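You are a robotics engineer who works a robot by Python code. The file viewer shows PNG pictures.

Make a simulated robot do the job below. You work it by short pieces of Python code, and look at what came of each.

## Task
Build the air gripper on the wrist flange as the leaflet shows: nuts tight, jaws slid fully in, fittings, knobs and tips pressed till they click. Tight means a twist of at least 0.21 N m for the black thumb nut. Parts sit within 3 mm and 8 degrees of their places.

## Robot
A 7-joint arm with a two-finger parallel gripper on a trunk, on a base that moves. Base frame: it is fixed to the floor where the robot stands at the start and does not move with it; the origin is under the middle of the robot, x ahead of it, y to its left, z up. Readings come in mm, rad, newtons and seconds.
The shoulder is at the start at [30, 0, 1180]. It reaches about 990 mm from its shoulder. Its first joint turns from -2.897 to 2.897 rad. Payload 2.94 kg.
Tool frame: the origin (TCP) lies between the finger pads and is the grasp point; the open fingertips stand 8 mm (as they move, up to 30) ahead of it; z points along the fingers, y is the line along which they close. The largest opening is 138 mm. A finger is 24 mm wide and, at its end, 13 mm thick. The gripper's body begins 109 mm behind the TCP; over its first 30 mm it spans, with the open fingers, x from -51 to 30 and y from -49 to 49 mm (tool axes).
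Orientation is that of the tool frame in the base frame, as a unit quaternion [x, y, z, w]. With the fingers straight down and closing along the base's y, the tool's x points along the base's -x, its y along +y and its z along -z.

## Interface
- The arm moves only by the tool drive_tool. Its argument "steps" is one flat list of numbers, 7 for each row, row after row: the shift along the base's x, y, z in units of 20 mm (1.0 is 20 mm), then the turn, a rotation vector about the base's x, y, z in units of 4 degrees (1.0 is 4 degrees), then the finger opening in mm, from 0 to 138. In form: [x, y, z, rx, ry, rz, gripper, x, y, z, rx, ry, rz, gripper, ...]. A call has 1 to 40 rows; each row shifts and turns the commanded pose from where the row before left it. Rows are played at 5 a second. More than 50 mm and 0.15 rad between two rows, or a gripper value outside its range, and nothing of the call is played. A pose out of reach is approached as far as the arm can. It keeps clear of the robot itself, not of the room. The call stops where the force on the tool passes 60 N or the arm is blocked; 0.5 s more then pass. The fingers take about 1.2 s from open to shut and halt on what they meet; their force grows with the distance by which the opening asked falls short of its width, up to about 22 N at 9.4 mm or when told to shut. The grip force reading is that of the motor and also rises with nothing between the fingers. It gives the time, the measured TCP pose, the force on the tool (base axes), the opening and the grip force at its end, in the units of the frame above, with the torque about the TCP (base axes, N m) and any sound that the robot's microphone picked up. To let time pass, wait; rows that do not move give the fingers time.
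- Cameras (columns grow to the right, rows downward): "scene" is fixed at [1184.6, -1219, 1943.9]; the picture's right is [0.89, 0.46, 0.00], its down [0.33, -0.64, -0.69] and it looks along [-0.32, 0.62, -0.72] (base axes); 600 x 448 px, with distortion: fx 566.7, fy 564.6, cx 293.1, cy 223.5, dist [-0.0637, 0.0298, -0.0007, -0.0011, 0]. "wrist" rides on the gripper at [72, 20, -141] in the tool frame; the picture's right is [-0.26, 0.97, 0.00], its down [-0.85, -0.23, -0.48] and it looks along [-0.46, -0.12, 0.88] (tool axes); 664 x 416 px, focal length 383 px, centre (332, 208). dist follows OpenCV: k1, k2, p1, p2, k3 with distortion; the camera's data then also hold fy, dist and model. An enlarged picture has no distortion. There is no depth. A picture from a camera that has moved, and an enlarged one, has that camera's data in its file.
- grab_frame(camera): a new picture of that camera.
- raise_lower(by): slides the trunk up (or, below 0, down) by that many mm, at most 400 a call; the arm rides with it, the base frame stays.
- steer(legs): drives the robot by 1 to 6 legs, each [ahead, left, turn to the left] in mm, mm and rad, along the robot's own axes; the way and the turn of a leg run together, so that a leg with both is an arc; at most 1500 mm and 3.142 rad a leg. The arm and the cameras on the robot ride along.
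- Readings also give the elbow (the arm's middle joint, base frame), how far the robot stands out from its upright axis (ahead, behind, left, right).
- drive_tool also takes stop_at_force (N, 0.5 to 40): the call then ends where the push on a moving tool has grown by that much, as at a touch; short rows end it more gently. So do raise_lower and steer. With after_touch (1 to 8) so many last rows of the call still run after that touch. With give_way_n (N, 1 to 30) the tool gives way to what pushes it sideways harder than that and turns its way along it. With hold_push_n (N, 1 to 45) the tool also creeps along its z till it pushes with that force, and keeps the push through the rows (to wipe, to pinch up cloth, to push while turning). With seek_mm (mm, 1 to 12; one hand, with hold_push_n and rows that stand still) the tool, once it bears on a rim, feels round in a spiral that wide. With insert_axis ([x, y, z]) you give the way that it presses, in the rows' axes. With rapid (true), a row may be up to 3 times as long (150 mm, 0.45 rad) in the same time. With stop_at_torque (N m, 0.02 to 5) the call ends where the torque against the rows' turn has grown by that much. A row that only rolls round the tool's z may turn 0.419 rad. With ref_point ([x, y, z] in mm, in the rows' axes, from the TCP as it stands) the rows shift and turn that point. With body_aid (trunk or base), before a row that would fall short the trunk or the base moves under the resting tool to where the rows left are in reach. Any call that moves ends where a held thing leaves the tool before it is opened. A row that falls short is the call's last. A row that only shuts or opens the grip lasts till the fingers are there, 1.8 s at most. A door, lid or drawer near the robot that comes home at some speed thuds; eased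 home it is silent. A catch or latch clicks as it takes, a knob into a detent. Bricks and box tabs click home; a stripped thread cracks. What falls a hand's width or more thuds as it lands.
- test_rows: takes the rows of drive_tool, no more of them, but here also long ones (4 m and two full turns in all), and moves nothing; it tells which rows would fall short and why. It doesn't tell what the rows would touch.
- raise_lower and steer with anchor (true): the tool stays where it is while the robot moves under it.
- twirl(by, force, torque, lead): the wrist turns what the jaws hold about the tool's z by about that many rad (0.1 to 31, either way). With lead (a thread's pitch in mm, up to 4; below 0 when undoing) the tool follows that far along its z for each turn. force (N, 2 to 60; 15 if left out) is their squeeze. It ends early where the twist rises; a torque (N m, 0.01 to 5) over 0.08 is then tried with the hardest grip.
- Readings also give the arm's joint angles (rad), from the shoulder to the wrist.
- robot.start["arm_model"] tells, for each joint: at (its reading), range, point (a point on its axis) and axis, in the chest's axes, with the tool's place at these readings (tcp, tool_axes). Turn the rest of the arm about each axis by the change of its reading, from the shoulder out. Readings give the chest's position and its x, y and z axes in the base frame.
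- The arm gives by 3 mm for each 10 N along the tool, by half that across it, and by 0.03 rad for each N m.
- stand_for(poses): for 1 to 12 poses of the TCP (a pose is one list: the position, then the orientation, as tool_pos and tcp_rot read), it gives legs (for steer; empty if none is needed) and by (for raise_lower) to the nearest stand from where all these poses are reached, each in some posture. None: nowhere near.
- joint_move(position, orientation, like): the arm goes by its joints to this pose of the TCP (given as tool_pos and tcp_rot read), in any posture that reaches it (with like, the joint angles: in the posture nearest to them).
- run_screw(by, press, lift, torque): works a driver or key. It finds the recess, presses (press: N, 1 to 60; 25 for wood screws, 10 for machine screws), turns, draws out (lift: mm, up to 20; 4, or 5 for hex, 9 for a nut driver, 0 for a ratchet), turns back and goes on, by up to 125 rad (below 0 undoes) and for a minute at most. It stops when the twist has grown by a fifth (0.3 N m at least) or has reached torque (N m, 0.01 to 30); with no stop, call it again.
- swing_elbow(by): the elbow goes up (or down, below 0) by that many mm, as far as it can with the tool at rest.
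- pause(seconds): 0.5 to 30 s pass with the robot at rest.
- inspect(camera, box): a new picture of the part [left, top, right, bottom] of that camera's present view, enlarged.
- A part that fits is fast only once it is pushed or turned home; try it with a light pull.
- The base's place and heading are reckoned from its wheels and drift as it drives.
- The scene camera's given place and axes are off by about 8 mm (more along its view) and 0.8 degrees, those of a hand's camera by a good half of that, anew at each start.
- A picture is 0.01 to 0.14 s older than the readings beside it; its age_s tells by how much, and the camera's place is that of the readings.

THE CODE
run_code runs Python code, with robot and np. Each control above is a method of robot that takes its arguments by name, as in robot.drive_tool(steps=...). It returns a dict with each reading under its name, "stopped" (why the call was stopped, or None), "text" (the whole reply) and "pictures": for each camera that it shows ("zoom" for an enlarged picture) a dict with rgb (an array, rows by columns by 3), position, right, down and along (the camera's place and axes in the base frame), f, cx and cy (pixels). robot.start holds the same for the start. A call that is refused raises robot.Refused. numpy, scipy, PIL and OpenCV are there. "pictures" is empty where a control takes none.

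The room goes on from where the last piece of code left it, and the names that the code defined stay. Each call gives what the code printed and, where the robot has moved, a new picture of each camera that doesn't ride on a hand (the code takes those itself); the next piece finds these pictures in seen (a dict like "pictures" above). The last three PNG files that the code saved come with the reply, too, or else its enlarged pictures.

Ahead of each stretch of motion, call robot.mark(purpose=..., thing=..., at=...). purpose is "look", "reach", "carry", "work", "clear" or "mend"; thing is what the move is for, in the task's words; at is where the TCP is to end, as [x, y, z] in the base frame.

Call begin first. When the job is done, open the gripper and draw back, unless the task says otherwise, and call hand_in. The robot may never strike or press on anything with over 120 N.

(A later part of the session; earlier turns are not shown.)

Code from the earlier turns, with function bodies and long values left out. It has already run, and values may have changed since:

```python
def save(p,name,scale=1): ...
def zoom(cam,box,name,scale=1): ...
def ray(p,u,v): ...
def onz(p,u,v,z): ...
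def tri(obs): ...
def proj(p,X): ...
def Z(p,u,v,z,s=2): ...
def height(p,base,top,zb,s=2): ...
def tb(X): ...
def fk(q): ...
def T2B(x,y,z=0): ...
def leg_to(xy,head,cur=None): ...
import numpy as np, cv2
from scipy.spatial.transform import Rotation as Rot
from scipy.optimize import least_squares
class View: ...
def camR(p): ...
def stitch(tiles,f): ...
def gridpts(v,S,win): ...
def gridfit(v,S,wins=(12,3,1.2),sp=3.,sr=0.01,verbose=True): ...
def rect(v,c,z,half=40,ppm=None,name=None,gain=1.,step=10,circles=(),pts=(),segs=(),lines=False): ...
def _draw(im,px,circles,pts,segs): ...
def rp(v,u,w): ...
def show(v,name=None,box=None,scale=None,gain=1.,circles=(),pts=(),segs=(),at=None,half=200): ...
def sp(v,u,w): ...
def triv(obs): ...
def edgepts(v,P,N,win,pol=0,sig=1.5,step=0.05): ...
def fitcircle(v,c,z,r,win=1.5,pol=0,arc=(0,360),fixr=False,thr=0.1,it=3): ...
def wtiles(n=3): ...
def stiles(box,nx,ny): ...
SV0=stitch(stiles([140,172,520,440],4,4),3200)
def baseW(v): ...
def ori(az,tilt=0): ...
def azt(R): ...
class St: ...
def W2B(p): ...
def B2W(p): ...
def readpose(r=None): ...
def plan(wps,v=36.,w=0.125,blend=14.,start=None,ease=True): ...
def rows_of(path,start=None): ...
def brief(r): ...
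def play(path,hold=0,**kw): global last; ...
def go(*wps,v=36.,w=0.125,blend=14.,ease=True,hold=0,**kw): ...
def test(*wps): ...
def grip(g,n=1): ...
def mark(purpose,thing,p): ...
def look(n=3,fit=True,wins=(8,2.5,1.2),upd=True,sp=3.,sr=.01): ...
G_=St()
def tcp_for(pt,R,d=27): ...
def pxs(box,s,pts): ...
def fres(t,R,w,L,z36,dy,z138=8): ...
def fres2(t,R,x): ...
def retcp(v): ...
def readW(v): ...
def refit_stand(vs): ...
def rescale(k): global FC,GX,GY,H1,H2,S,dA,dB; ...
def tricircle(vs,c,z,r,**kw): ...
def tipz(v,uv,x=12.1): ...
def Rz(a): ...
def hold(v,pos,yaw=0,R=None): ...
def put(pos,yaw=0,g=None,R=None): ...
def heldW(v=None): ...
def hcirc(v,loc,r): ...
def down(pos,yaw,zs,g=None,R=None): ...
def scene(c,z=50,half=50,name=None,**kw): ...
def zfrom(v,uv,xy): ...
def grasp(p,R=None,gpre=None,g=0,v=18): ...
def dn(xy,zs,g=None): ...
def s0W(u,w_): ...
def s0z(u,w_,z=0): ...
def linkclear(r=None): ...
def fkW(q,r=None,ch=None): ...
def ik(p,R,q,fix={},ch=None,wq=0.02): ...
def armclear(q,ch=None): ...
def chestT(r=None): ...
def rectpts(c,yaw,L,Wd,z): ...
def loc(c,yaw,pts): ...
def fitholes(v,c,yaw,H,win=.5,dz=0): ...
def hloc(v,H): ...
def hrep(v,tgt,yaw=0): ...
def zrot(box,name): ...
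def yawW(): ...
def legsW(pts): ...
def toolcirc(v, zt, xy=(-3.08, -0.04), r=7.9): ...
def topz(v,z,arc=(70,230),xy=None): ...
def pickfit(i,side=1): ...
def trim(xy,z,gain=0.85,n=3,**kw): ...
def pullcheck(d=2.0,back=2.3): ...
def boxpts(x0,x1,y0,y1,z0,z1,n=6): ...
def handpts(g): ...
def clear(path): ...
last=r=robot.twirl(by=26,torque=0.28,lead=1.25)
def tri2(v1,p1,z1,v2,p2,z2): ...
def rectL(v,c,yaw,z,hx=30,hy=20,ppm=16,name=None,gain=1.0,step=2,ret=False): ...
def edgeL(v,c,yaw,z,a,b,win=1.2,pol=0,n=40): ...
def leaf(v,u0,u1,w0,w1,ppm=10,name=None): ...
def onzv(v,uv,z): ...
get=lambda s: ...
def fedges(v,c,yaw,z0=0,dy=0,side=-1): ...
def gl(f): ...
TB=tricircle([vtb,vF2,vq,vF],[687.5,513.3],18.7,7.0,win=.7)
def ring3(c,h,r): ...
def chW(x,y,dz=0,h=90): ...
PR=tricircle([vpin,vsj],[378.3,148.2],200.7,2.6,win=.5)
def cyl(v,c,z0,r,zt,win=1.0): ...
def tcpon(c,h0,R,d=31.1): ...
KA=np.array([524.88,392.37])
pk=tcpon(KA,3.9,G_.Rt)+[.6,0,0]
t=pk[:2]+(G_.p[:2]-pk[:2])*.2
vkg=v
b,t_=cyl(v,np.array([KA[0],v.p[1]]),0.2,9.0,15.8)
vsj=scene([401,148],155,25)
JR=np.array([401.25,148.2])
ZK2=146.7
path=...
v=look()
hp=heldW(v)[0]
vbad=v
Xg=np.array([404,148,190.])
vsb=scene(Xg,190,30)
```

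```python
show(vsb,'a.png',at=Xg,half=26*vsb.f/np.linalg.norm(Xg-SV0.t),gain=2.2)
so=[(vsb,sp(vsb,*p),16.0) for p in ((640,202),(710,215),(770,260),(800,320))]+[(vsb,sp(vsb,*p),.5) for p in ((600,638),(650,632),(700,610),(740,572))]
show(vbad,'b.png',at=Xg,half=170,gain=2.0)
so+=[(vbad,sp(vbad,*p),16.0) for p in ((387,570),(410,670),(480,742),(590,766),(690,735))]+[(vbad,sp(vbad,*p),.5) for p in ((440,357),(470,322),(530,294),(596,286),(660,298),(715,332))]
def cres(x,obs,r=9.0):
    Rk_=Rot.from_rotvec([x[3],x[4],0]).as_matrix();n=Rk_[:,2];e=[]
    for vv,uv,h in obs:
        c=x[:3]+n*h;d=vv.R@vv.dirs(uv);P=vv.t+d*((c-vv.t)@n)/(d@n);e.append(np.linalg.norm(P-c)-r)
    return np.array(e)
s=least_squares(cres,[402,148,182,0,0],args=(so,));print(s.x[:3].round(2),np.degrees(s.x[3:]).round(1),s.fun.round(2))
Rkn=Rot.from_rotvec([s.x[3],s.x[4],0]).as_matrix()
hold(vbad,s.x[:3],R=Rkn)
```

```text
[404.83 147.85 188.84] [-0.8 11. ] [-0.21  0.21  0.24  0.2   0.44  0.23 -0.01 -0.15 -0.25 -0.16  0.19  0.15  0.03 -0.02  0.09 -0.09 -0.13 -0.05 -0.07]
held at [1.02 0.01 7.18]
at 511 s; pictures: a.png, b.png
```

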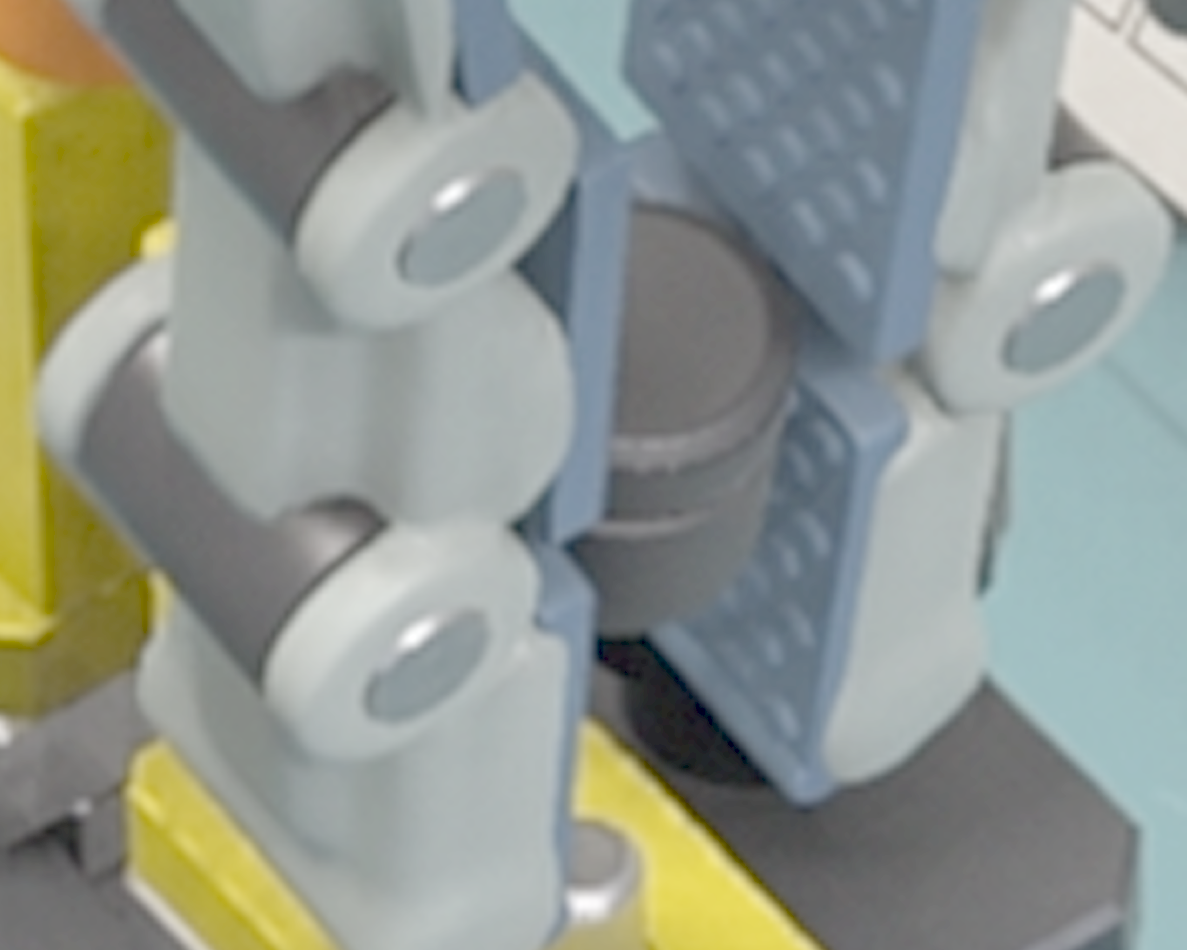

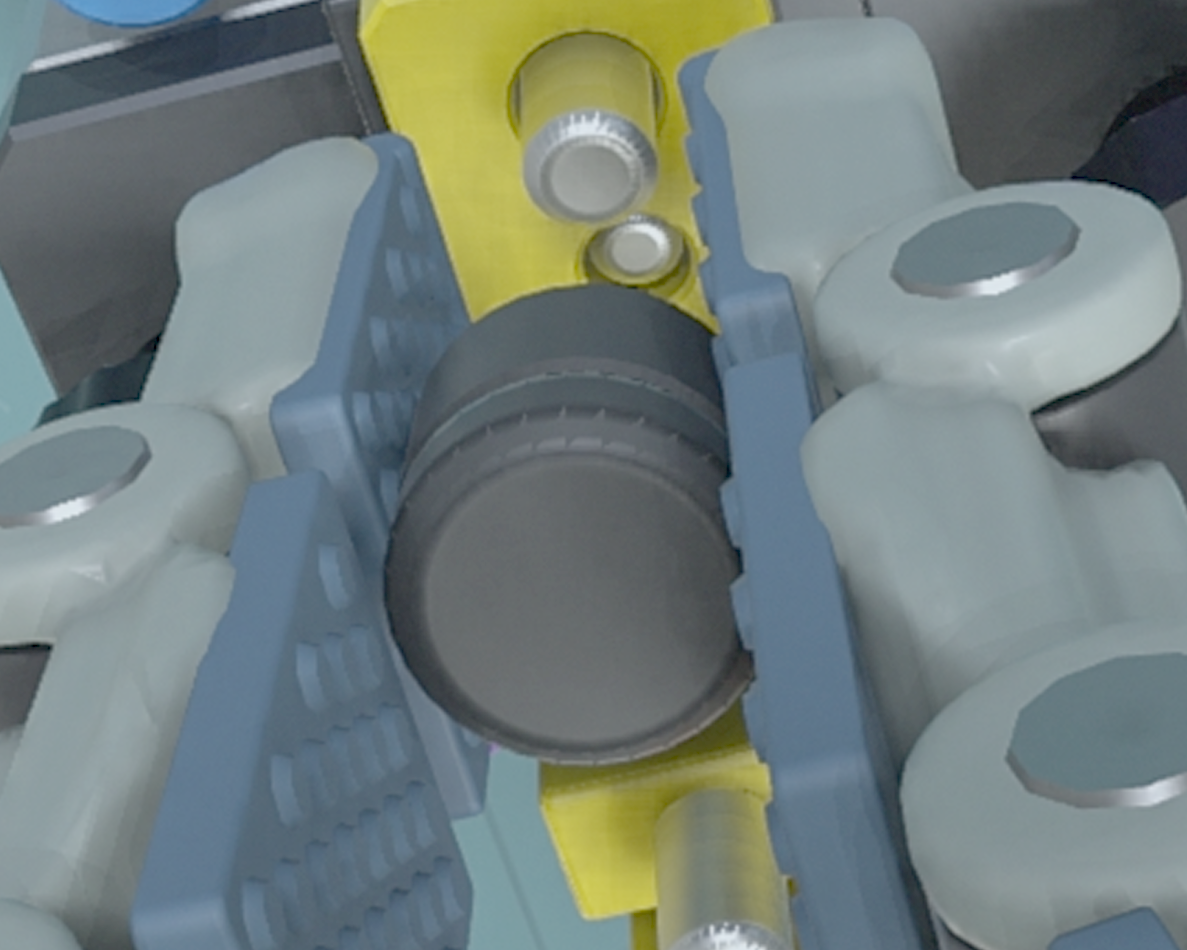

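```python
KD_=np.array([515.,170.])
p0=G_.p.copy()
path=plan([(p0+[18,0,8],G_.Rt.copy(),0),(np.array([*(KD_-[15,5]),190]),ori(360,2),0),(np.array([*KD_,130]),ori(360),0),(np.array([*KD_,37.5]),ori(360),0)],blend=25)
mark('mend','black knob',[*KD_,33])
r=play(path,hold=1)
v=look();vm=v
hp,hR=heldW(v);print(hp)
cs=[(*(hp+hR[:,2]*h),9.0) for h in (.5,16)]
show(v,'a.png',at=hp,half=260,gain=1.8,circles=cs)
scene(hp,hp[2],35,'b.png',gain=1.6,circles=cs)
```

```text
t 513.4 read [514.2 171.6  36.9] [359.97  -0.27  -0.41] F [-0.4  0.   0.7] M [ 0.   -0.01  0.01] open 15.5 gf 22.1 q [0.147, 0.511, -0.03, 2.321, 0.035, 0.302, -1.775] elb [485.  32. 629.] stop: None {"joints allow a turn about the tool's z of": [5.934, -2.269]}
grid n=339/350 lines x[-3, -2, -1, 0] y[-1, 0, 1, 2, 3] rms 0.07 shift [ 0.39 -0.74  0.22] rot(mrad) [-0.7 -1.8 -0.4] sd [0.04 0.05 0.04]
vision tcp [515.36 170.62  36.49] [ 0.03 -0.32 -0.21]  minus est [ 0.36  0.62 -1.01] [ 3.7 -5.6  0.5]
[516.42073167 170.63492537  29.31221591]
at 513 s; pictures: scene, a.png, b.png
```

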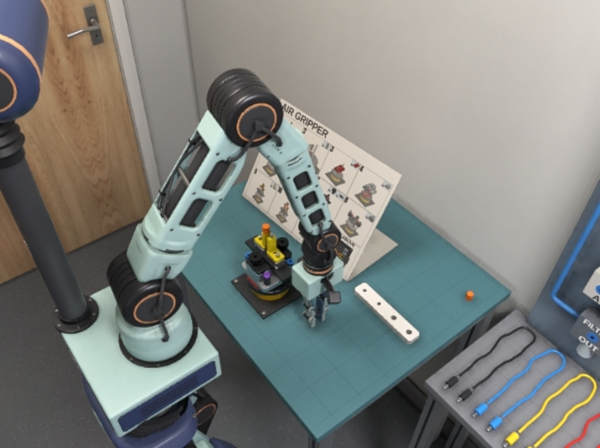

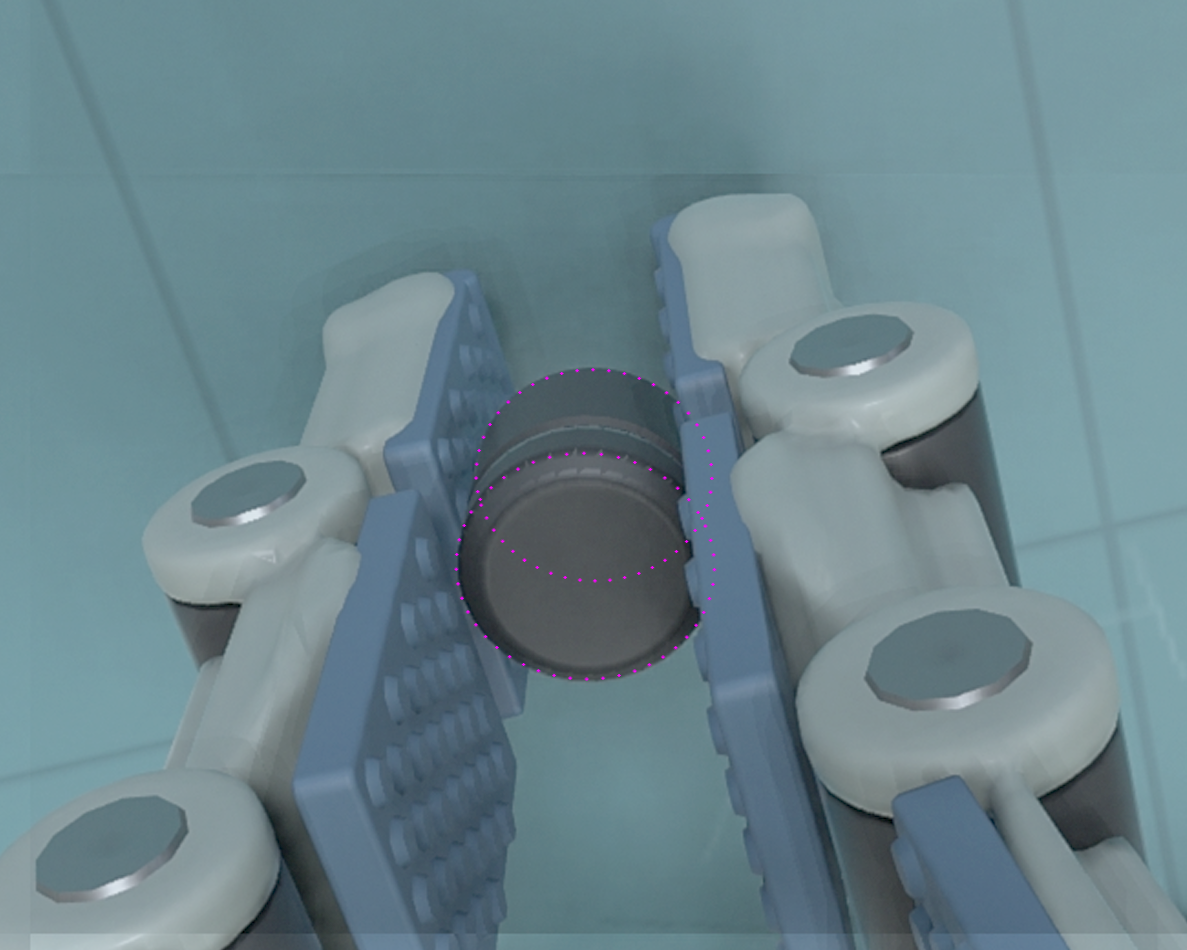

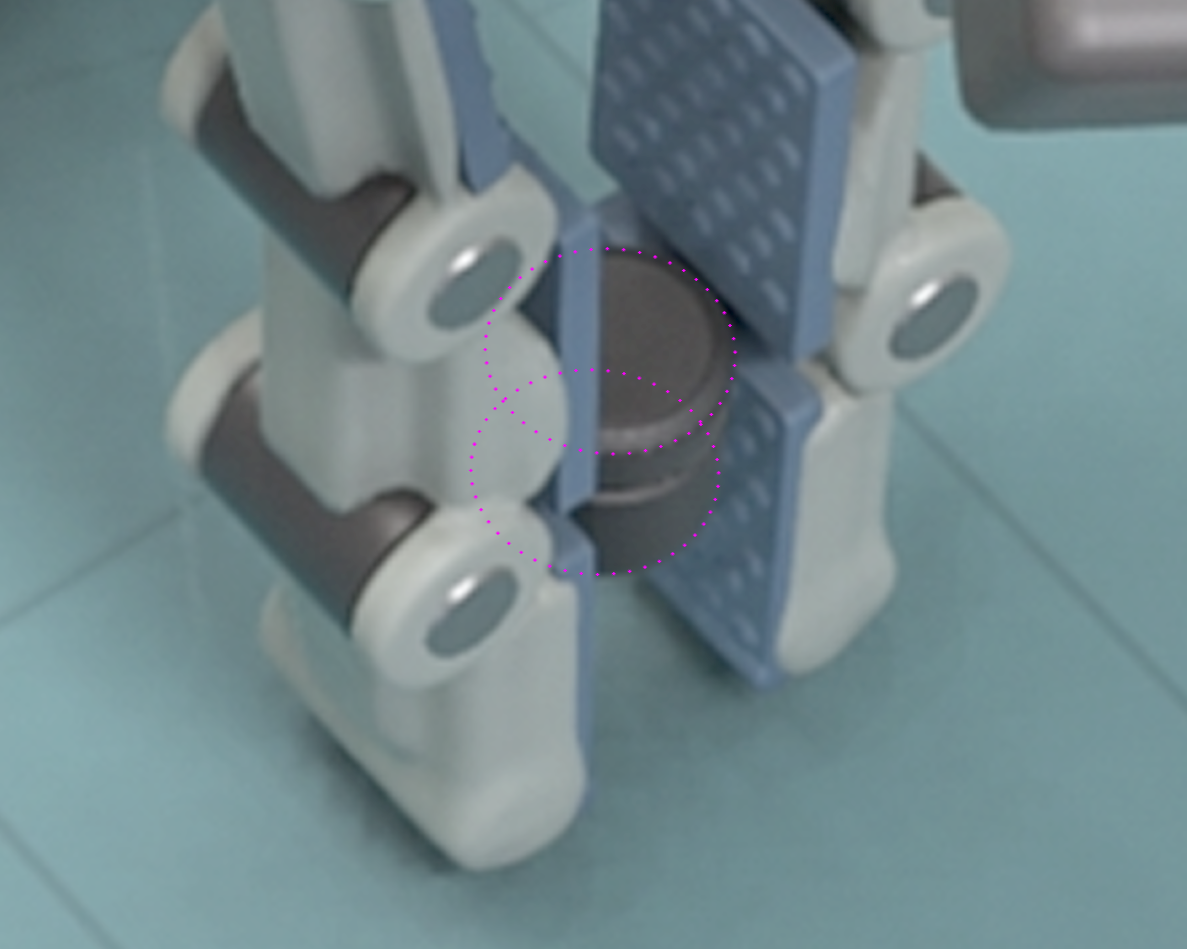

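```python
p0=G_.p.copy();R=G_.Rt.copy()
r=play([(p0-[0,0,2],R,0),(p0-[0,0,3.7],R,0)],hold=1,stop_at_force=4)
r=play([(G_.p.copy(),R,21)],hold=2)
v=look();vm2=v
b,t_=cyl(v,hp,0.2,9.0,15.8,win=2.5)
show(v,'a.png',at=[*hp[:2],8],half=260,gain=1.8,circles=[b[0],t_[0]])
scene(hp,10,35,'b.png',gain=1.6)
```

```text
t 514.1 read [513.9 170.9  33.6] [359.97  -0.27  -0.41] F [0.5 0.1 0.4] M [-0.02  0.    0.01] open 15.5 gf 21.6 q [0.147, 0.52, -0.028, 2.325, 0.035, 0.29, -1.775] elb [484.  36. 632.] stop: None {"joints allow a turn about the tool's z of": [5.934, -2.269]}
t 515.1 read [514.  170.9  33.7] [359.97  -0.27  -0.41] F [-0.3  0.2 -0.2] M [0.02 0.04 0.02] open 20.9 gf 0.0 q [0.148, 0.52, -0.028, 2.325, 0.035, 0.29, -1.775] elb [487.  35. 631.] stop: None {'mean force': [0.35, 0.08, 0.08], "joints allow a turn about the tool's z of": [5.934, -2.269]}
grid n=319/330 lines x[-3, -2, -1, 0] y[-1, 0, 1, 2, 3] rms 0.05 shift [-0.03 -1.05 -0.94] rot(mrad) [-0.8 -0.8  2. ] sd [0.04 0.05 0.04]
vision tcp [515.28 169.54  33.34] [ 0.01 -0.31 -0.23]  minus est [-0.08 -1.08  0.55] [ 0.2  0.1 -0.2]
bottom (array([513.96, 169.25,   0.5 ,   9.  ]), (35, 37)) top (array([513.83, 169.3 ,  16.  ,   9.  ]), (37, 37))
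at 515 s; pictures: scene, a.png, b.png
```

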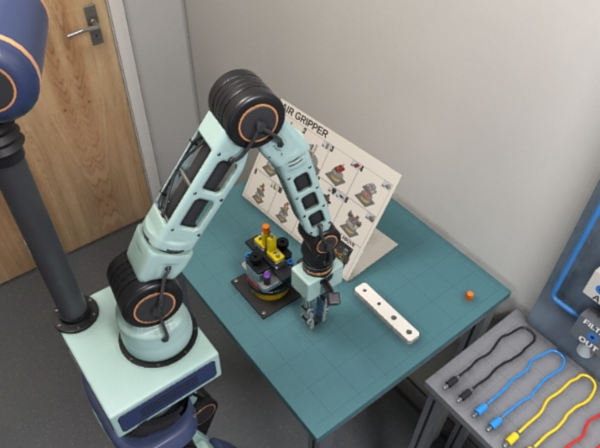

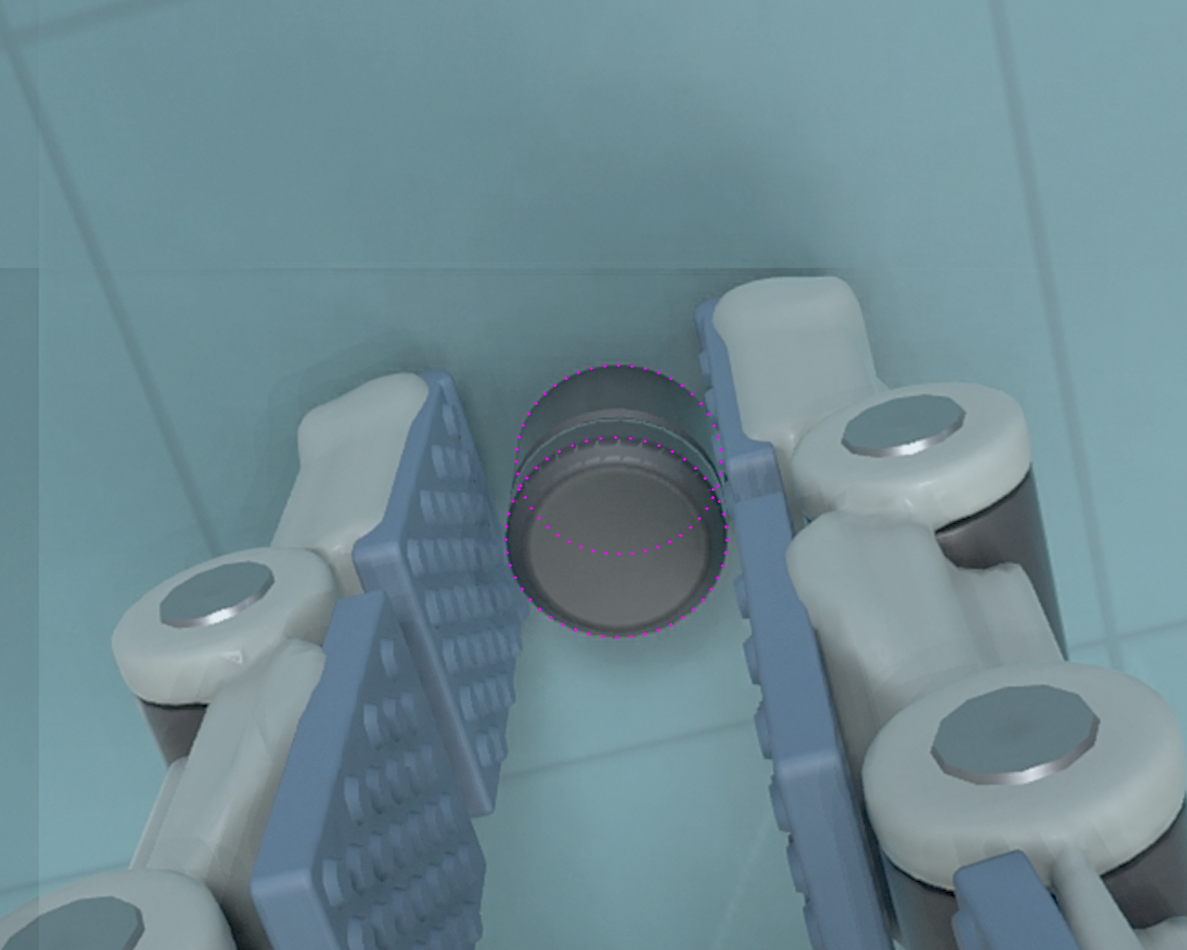

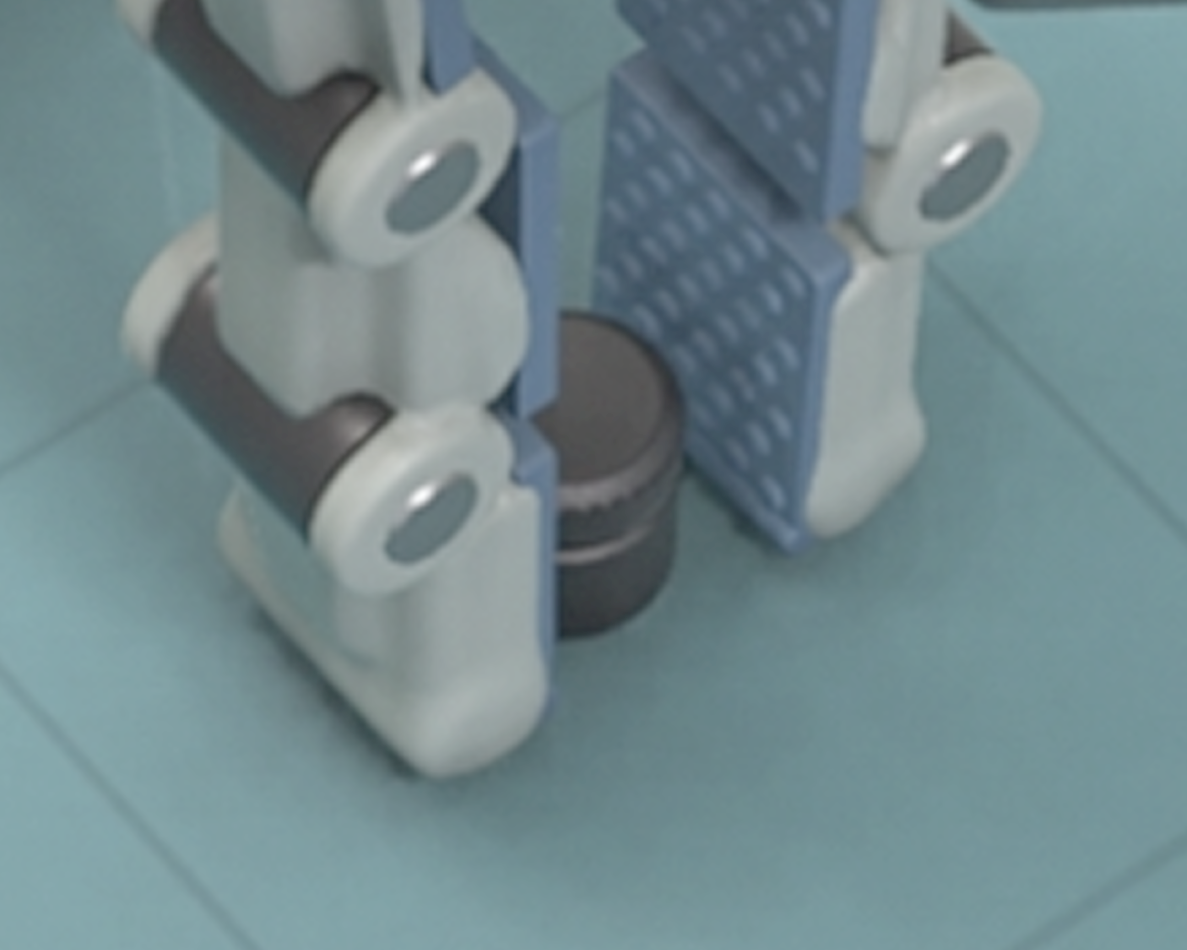

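```python
mark('mend','black knob',G_.p)
r=play([(G_.p.copy(),G_.Rt.copy(),0)])
v=look();vkg=v
b,t_=cyl(v,np.array([513.9,v.p[1]]),0.2,9.0,15.8)
c=(b[0][:2]+t_[0][:2])/2
hold(v,[*c,0],0)
if r['opening']>17.2:
    mark('carry','black knob',put([*JR,161],0,0)[0])
    r=play(plan([put([c[0]-2,c[1],45],0,0)],v=22),hold=2)
    v=look();hp=heldW(v)[0];print(hp);b,t_=cyl(v,hp,hp[2]+.2,9.0,15.8)
    show(v,'a.png',at=hp+[0,0,8],half=260,gain=1.8,circles=[(*(hp+[0,0,h]),9.0) for h in (.5,16)])
```

```text
t 515.7 read [514.1 170.9  33.7] [359.97  -0.27  -0.41] F [ 0.1 -0.1 -0.6] M [-0.   -0.02  0.04] open 17.5 gf 21.5 q [0.148, 0.52, -0.028, 2.325, 0.035, 0.29, -1.775] elb [487.  35. 631.] stop: None {'mean force': [-0.22, -0.3, 0.3], "joints allow a turn about the tool's z of": [5.934, -2.269]}
grid n=315/328 lines x[-3, -2, -1, 0] y[-1, 0, 1, 2, 3] rms 0.04 shift [-0.04 -1.04 -0.85] rot(mrad) [-0.8 -0.9  2. ] sd [0.04 0.05 0.04]
vision tcp [515.28 169.55  33.32] [ 0.01 -0.32 -0.23]  minus est [ 0.    0.   -0.01] [-0. -0.  0.]
bottom (array([513.94, 169.81,   0.5 ,   9.  ]), (33, 37)) top (array([513.79, 169.88,  16.  ,   9.  ]), (37, 37))
held at [-1.6  -0.17 33.31]
t 517.2 read [511.4 170.1  79.9] [359.97  -0.11  -0.02] F [ 0.7 -0.6 -0.7] M [ 0.02 -0.02 -0.01] open 17.5 gf 21.5 q [0.108, 0.387, -0.066, 2.323, 0.061, 0.429, -1.796] elb [475.  -5. 657.] stop: None {'mean force': [-0.42, 0.46, 0.04], "joints allow a turn about the tool's z of": [5.76, -2.269]}
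grid n=395/407 lines x[-4, -3, -2, -1, 0] y[-1, 0, 1, 2, 3] rms 0.04 shift [ 0.9  -1.42 -1.29] rot(mrad) [-2.   0.3  1. ] sd [0.04 0.05 0.04]
vision tcp [512.59 169.7   79.76] [359.97  -0.03  -0.  ]  minus est [-0.69  0.16  1.44] [-3.9  5.  -0.8]
[511.00467026 169.87275626  46.44785312]
bottom (array([511.06, 169.87,  46.95,   9.  ]), (33, 37)) top (array([510.99, 169.97,  62.45,   9.  ]), (37, 37))
at 517 s; pictures: scene, a.png
```

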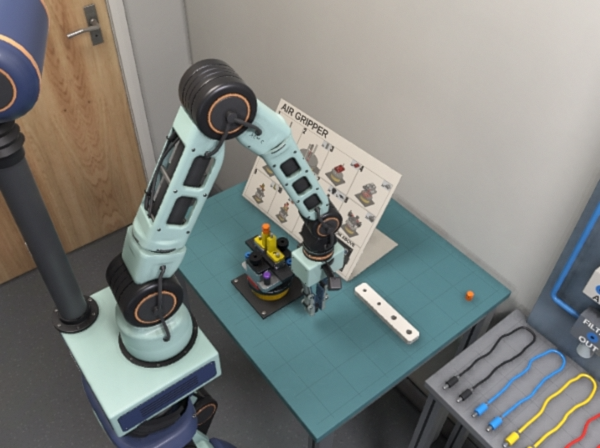

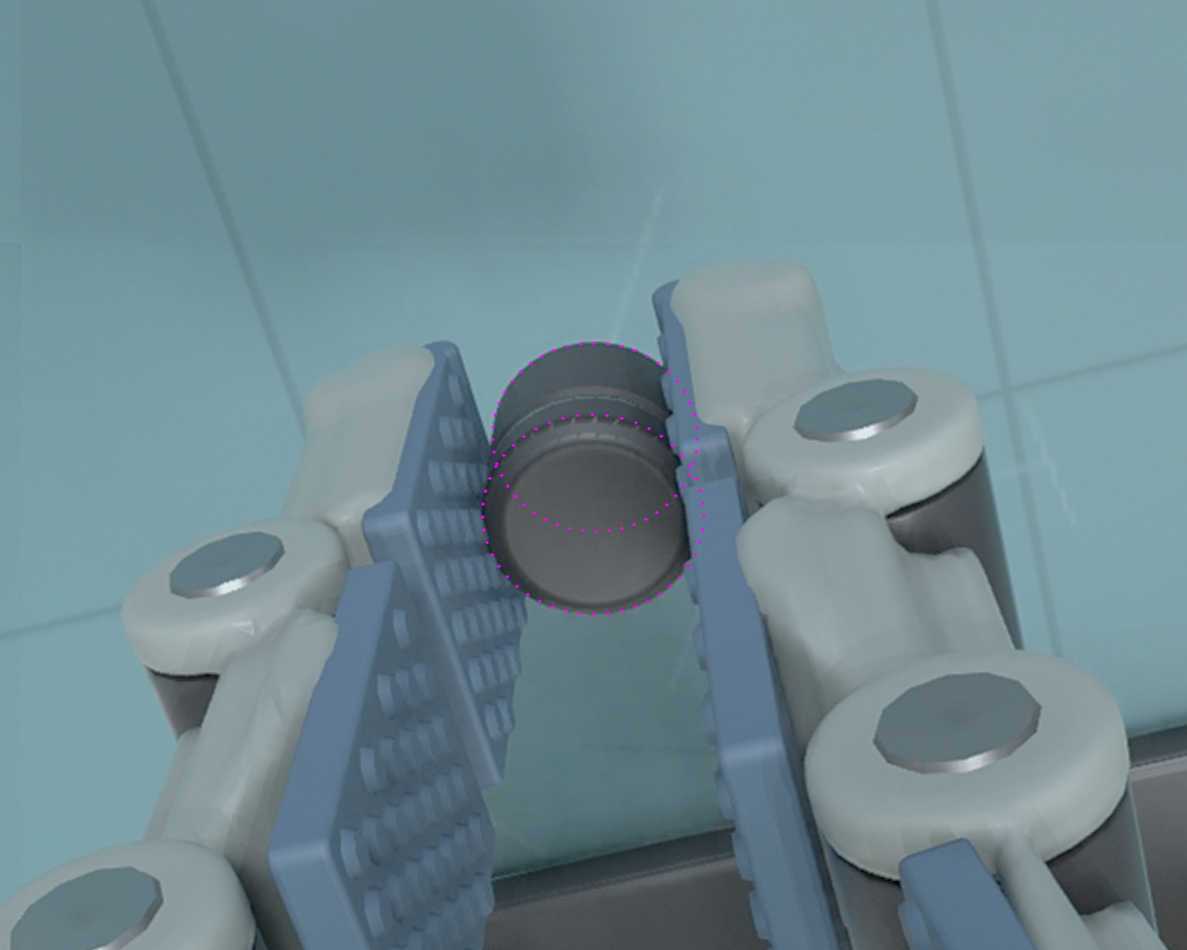

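```python
o=fitcircle(vbad,JR,156.4,2.9,win=.5);print(o)
JR=np.array([401.2,148.1])
path=plan([put([495,163,165],0,0),put([425,149,176],0,0),put([*JR,173],0,0),put([*JR,161],0,0)],blend=22)
mark('carry','black knob',path[-1][0])
r=play(path,hold=2)
v=look();hrep(v,[*JR,161],0)
hp=heldW(v)[0];cyl(v,hp,hp[2]+.2,9.0,15.8)
scene(JR,160,35,'b.png',gain=1.4,circles=[(*hp,9.0),(*JR,146.7,3.8)])
```

```text
(array([401.37125315, 148.51670517, 156.4       ,   2.88115481]), 60, 120)
t 519.7 read [402.5 148.7 193.4] [359.86  -0.15  -0.38] F [-0.2  0.2 -0.6] M [-0.01 -0.01 -0.03] open 17.5 gf 22.0 q [-0.099, 0.054, 0.065, 2.318, -0.009, 0.764, -1.4] elb [ 446. -117.  692.] stop: None {'mean force': [-0.2, 0.62, -0.55], "joints allow a turn about the tool's z of": [4.363, -1.571]}
grid n=502/517 lines x[-7, -6, -5, -4, -3, -2, -1] y[-1, 0, 1, 2, 3] rms 0.06 shift [ 0.04 -0.74  0.04] rot(mrad) [-0.1 -0.4  1.5] sd [0.04 0.08 0.04]
vision tcp [402.6  147.98 193.13] [359.95  -0.05  -0.17]  minus est [-0.02  0.18 -1.19] [-1.   4.7 -1.1]
held - target [-0.17  0.15 -1.18] rot deg [-0.06  0.27 -0.06]
bottom (array([401.09, 148.21, 160.32,   9.  ]), (29, 37)) top (array([400.73, 148.21, 175.82,   9.  ]), (33, 37))
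at 520 s; pictures: scene, b.png
```

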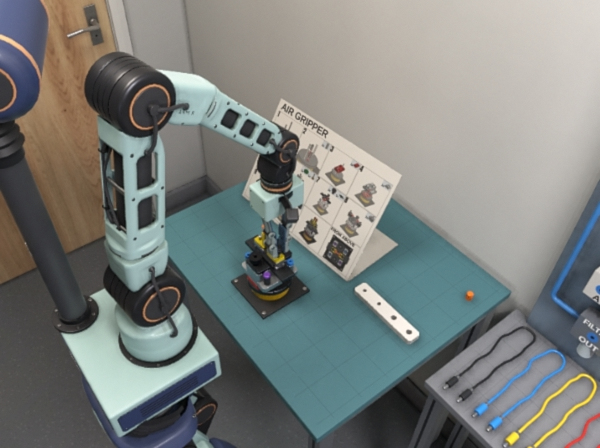

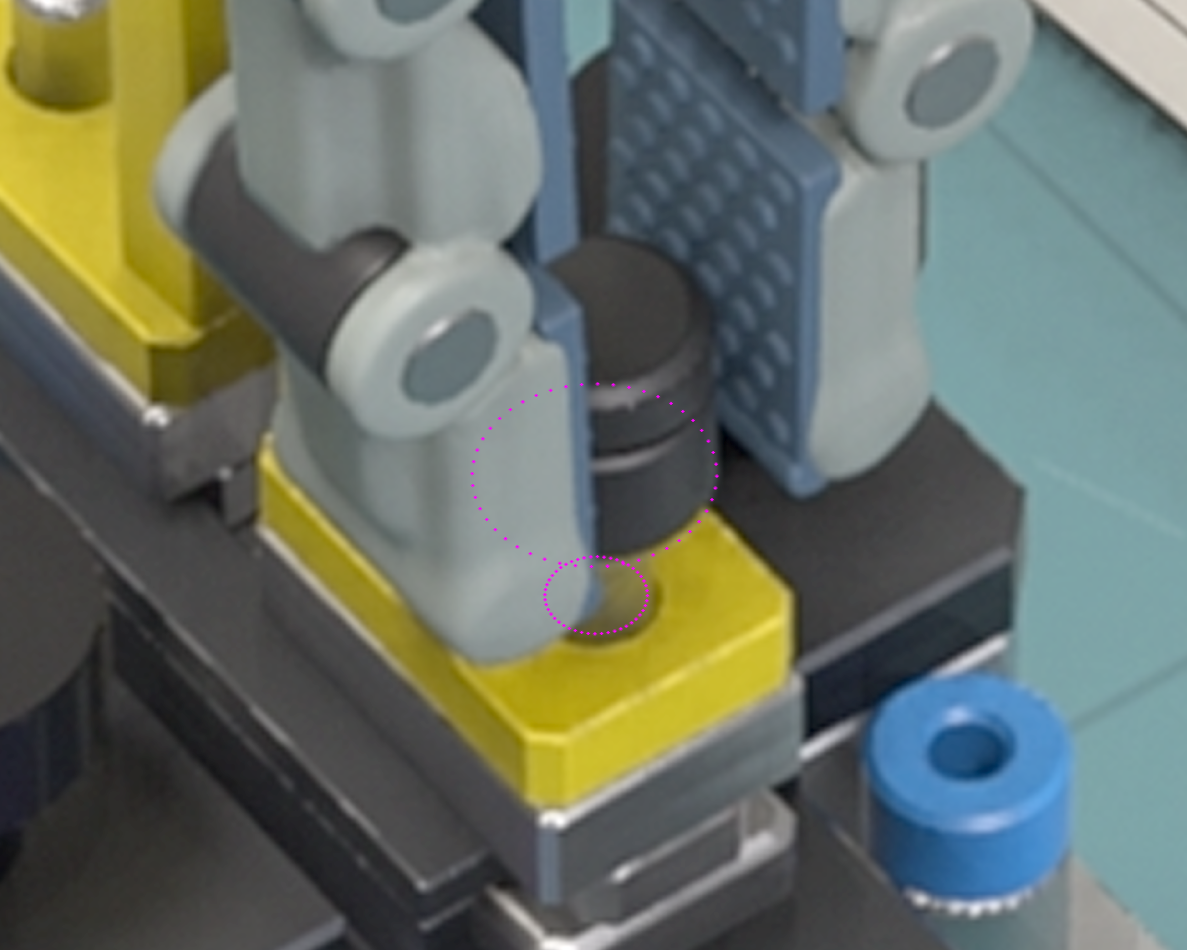

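```python
p=heldW()[0]
mark('work','black knob',put([*JR,ZK2],0,0)[0])
r=play(dn(p[:2]+[.1,.05],[158.3,157,155.8,154.3,152.5,150.5,149,147.8,146.8,145.8,144.8,143.8,142.8,142]),hold=1,stop_at_force=14)
v=look();hrep(v,[*JR,ZK2],0)
hp=heldW(v)[0];cyl(v,hp,hp[2]+.2,9.0,15.8)
scene(JR,155,35,'b.png',gain=1.4,circles=[(*JR,ZK2+.5,9.0),(*JR,ZK2+16,9.0)])
```

```text
t 522.9 read [403.  148.3 180.1] [359.86  -0.15  -0.38] F [ 0.8 -2.2 11.9] M [-0.06 -0.03 -0.01] open 17.5 gf 22.2 q [-0.099, 0.084, 0.065, 2.334, -0.012, 0.719, -1.396] elb [ 448. -108.  690.] stop: None {"joints allow a turn about the tool's z of": [4.363, -1.571], 'heard': 'snap'}
grid n=477/497 lines x[-7, -6, -5, -4, -3, -2, -1] y[-1, 0, 1, 2, 3] rms 0.06 shift [-0.19 -0.79 -0.56] rot(mrad) [-1.4 -2.6  1.6] sd [0.04 0.07 0.04]
vision tcp [403.02 147.73 179.93] [359.94  -0.07  -0.24]  minus est [ 0.32 -0.3   4.62] [ 1.2 -0.4 -0.1]
held - target [ 0.26 -0.06 -0.08] rot deg [ 0.01  0.25 -0.07]
bottom (array([401.52, 148.02, 147.12,   9.  ]), (33, 37)) top (array([401.13, 148.06, 162.62,   9.  ]), (34, 37))
at 523 s; pictures: scene, b.png
```

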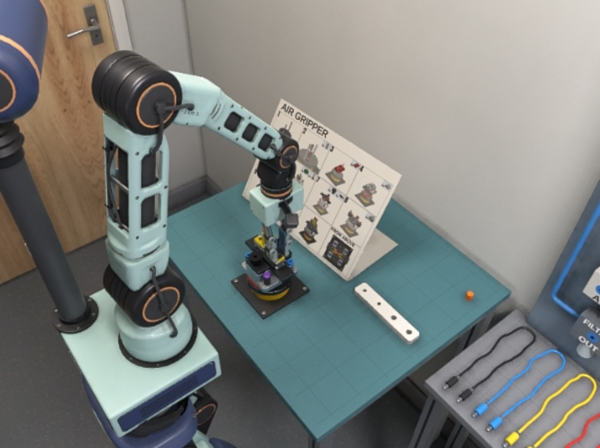

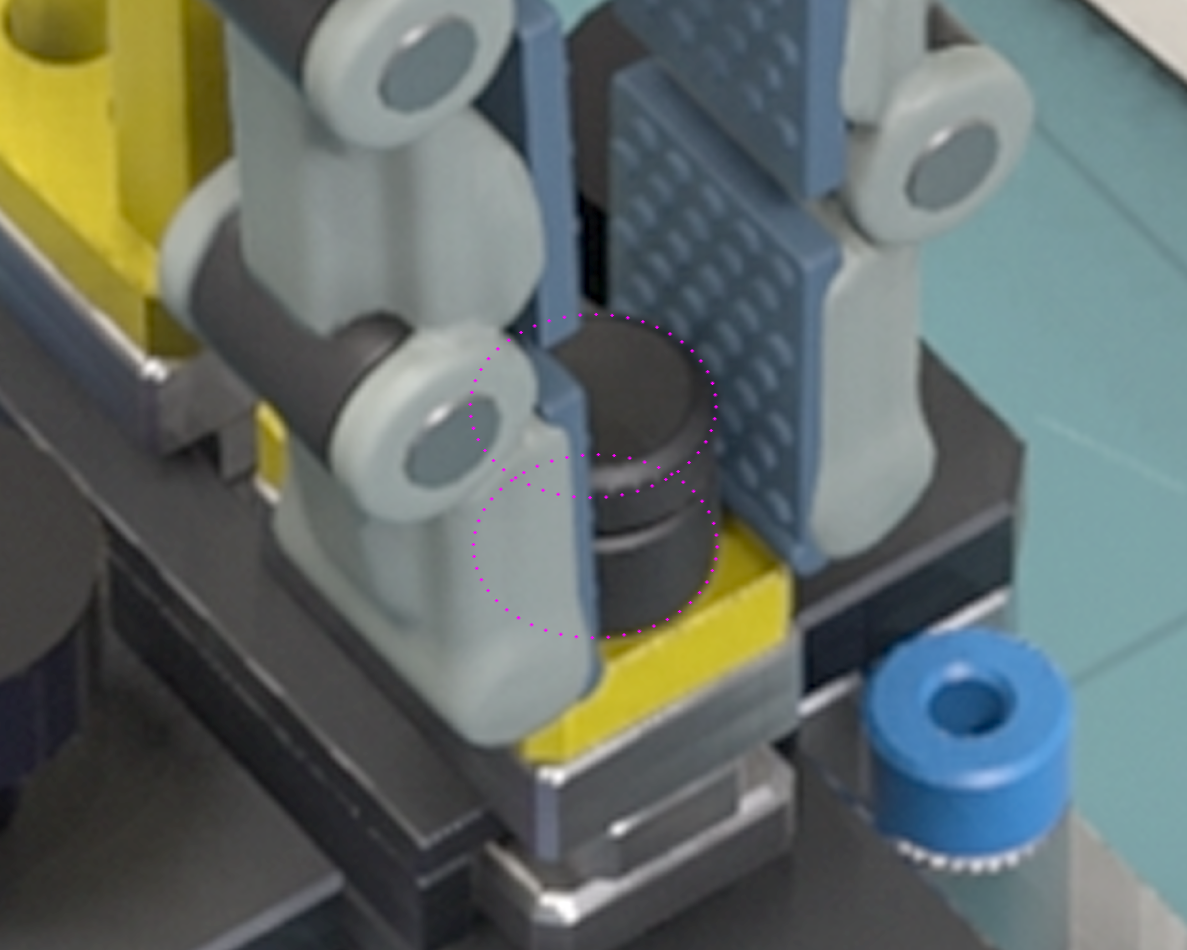

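```python
p0=G_.p.copy();R=G_.Rt.copy()
mark('work','black knob',p0+[0,0,1.5])
r=play([(p0+[0,0,z],R,0) for z in (2.3,4.4,5.6,6.6)],hold=2)
print('pull',(G_.R.T@np.array(r['mean force'])).round(2))
v=look();hrep(v,[*JR,ZK2],0)
scene(JR,155,35,'b.png',gain=1.4,circles=[(*JR,ZK2+.5,9.0),(*JR,ZK2+16,9.0)])
```

```text
t 524.2 read [402.  148.9 181.4] [ 0.11 -0.04 -0.36] F [ 0.3 -0.6 -6.7] M [ 0.01 -0.06  0.02] open 17.5 gf 22.0 q [-0.099, 0.08, 0.066, 2.332, -0.012, 0.724, -1.395] elb [ 447. -111.  691.] stop: None {'mean force': [-0.18, 0.02, -5.45], "joints allow a turn about the tool's z of": [4.363, -1.571]}
pull [-0.17 -0.05 -5.45]
grid n=481/504 lines x[-7, -6, -5, -4, -3, -2, -1] y[-1, 0, 1, 2, 3] rms 0.05 shift [-0.15 -1.73 -0.07] rot(mrad) [-1.8  0.3 -0.7] sd [0.04 0.07 0.04]
vision tcp [402.49 148.19 180.71] [359.97  -0.12  -0.15]  minus est [-0.53  0.46 -5.82] [-1.6 -1.   0.5]
held - target [-0.24  0.34  0.7 ] rot deg [-0.08  0.19 -0.04]
at 524 s; pictures: scene, b.png
```

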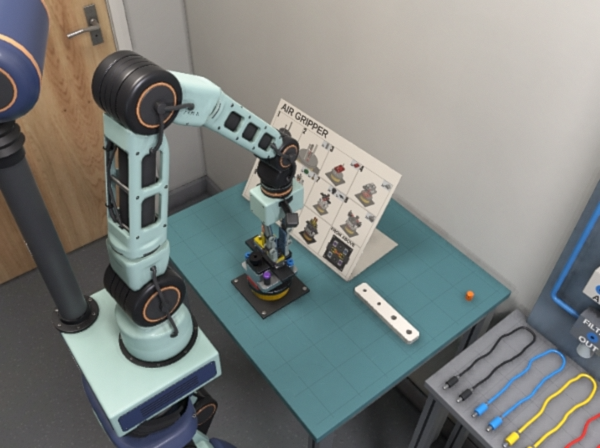

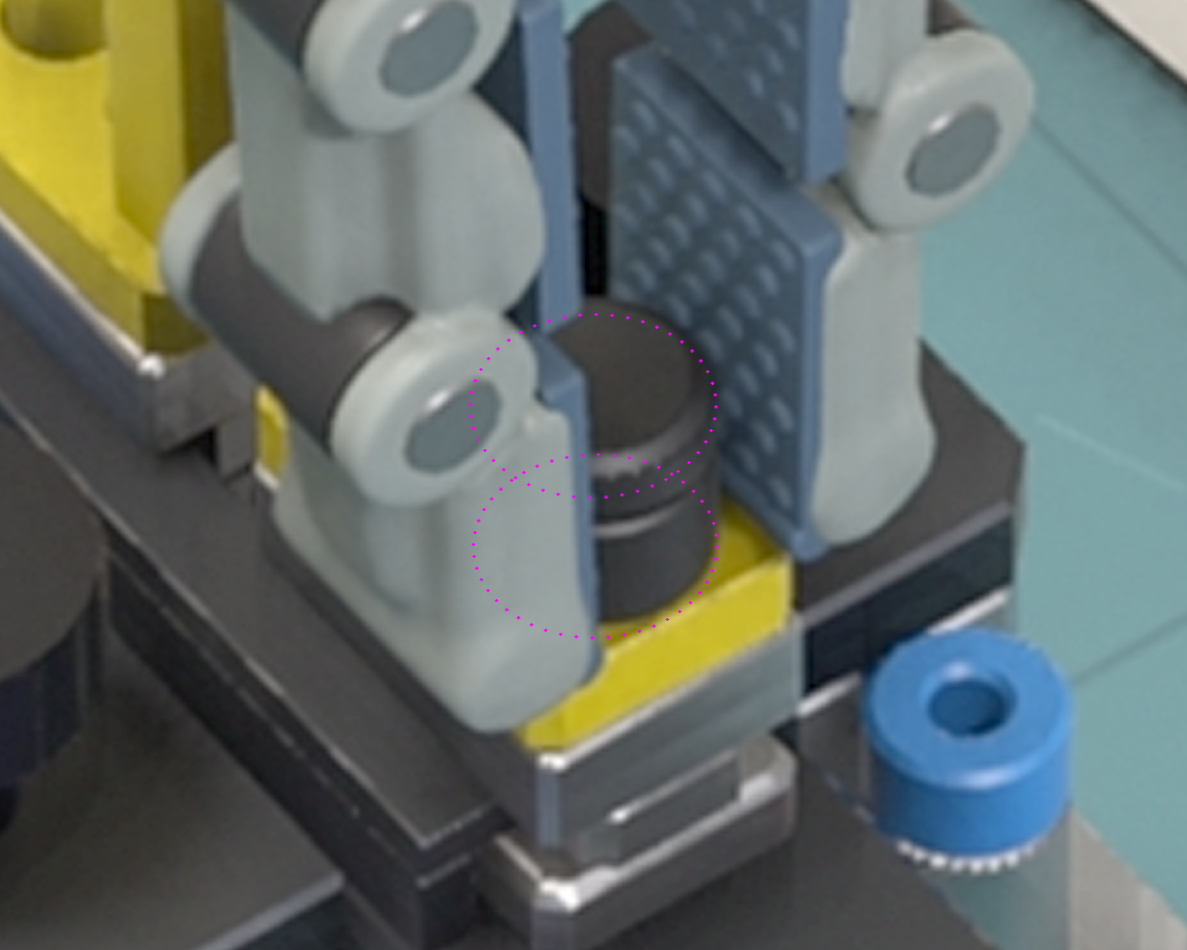

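```python
p0=G_.p.copy();R=G_.Rt.copy()
mark('clear','black knob',p0+[30,0,30])
r=play([(p0-[0,0,2.2],R,0),(p0-[0,0,2.2],R,27)])
G_.p=p0-[0,0,.6]
path=plan([(G_.p+[3,0,22],R,27),(np.array([450,160,215.]),ori(360),28),(np.array([610,330,200.]),ori(360),28)],blend=20)
clear(path)
mark('reach','orange tip',[*TB[:2],57])
r=play(path)
legs=legsW([(430,-150,90)]);print(legs)
t0=last['time_s']
last=r=robot.steer(legs=legs);print(r['text'],r['time_s']-t0)
G_.p,G_.Rt=readpose()
v=look(wins=(15,4,1.2),sp=30,sr=.05);refit_stand([v])
print(B2W(last['chest position']))
show(v,'a.png',gain=1.5)
```

```text
t 525.3 read [401.8 148.9 181.3] [359.97  -0.31  -0.77] F [-0.1  0.5 -0.5] M [ 0.01 -0.02 -0.01] open 26.7 gf 0.1 q [-0.105, 0.079, 0.068, 2.337, -0.023, 0.716, -1.381] elb [ 445. -109.  692.] stop: None {"joints allow a turn about the tool's z of": [4.363, -1.571]}
min leaflet 124 (row 7 of 12) wall 252
t 528.1 read [609.6 329.8 199.7] [ 0.11  0.07 -0.34] F [-0.3 -0.5 -0.2] M [ 0.02 -0.01 -0.02] open 27.6 gf 0.1 q [0.239, 0.522, -0.089, 1.613, 0.056, 1.004, -1.916] elb [505.  34. 628.] stop: None {"joints allow a turn about the tool's z of": [5.585, -1.92]}
[[51.91256837455011, 24.55021141585375, 0.00036427583217335524]]
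time_s: 529.3
tool_pos: [1025.1, -330.4, 1047.9]
tcp_rot: [0.98, -0.201, 0.001, -0.004]
wrist_force: [-0.1, 0.7, 0.4]
moment: [-0.04, -0.01, -0.01]
opening: 27.6
gripper_force: 0.0
joint angles: [0.239, 0.522, -0.089, 1.616, 0.056, 1.0, -1.916]
elbow: [811.4, -559.8, 1478.2]
trunk travel left (down, up): [-403.0, 51.0]
robot x, y, heading: [670.5, -753.3, 1.163]
stands out: [577.0, 283.0, 283.0, 283.0]
chest position: [670.7, -754.3, 1182.2]
chest axes: [[0.3952, 0.9186, -0.0001], [-0.9186, 0.3952, -0.0001], [0.0, 0.0002, 1.0]] 1.1999999999999318
grid n=964/984 lines x[-6, -5, -4, -3, -2, -1, 0, 1] y[-1, 0, 1, 2, 3, 4, 5, 6] rms 0.04 shift [0.81 0.31 0.65] rot(mrad) [-1.2 -2.   1.4] sd [0.02 0.03 0.02]
vision tcp [586.08 382.82 200.34] [ 0.01  0.02 -0.22]  minus est [-0.01  0.76 -0.15] [-4.4  0.7 -1.6]
stand [ 334.5623 -448.2969  846.9309   -0.4078]
[[-0.   0.   0.  -0.6 -0.4 -0. ]]
[ 429.93378355 -147.59197025  335.26912273]
at 529 s; pictures: scene, a.png
```

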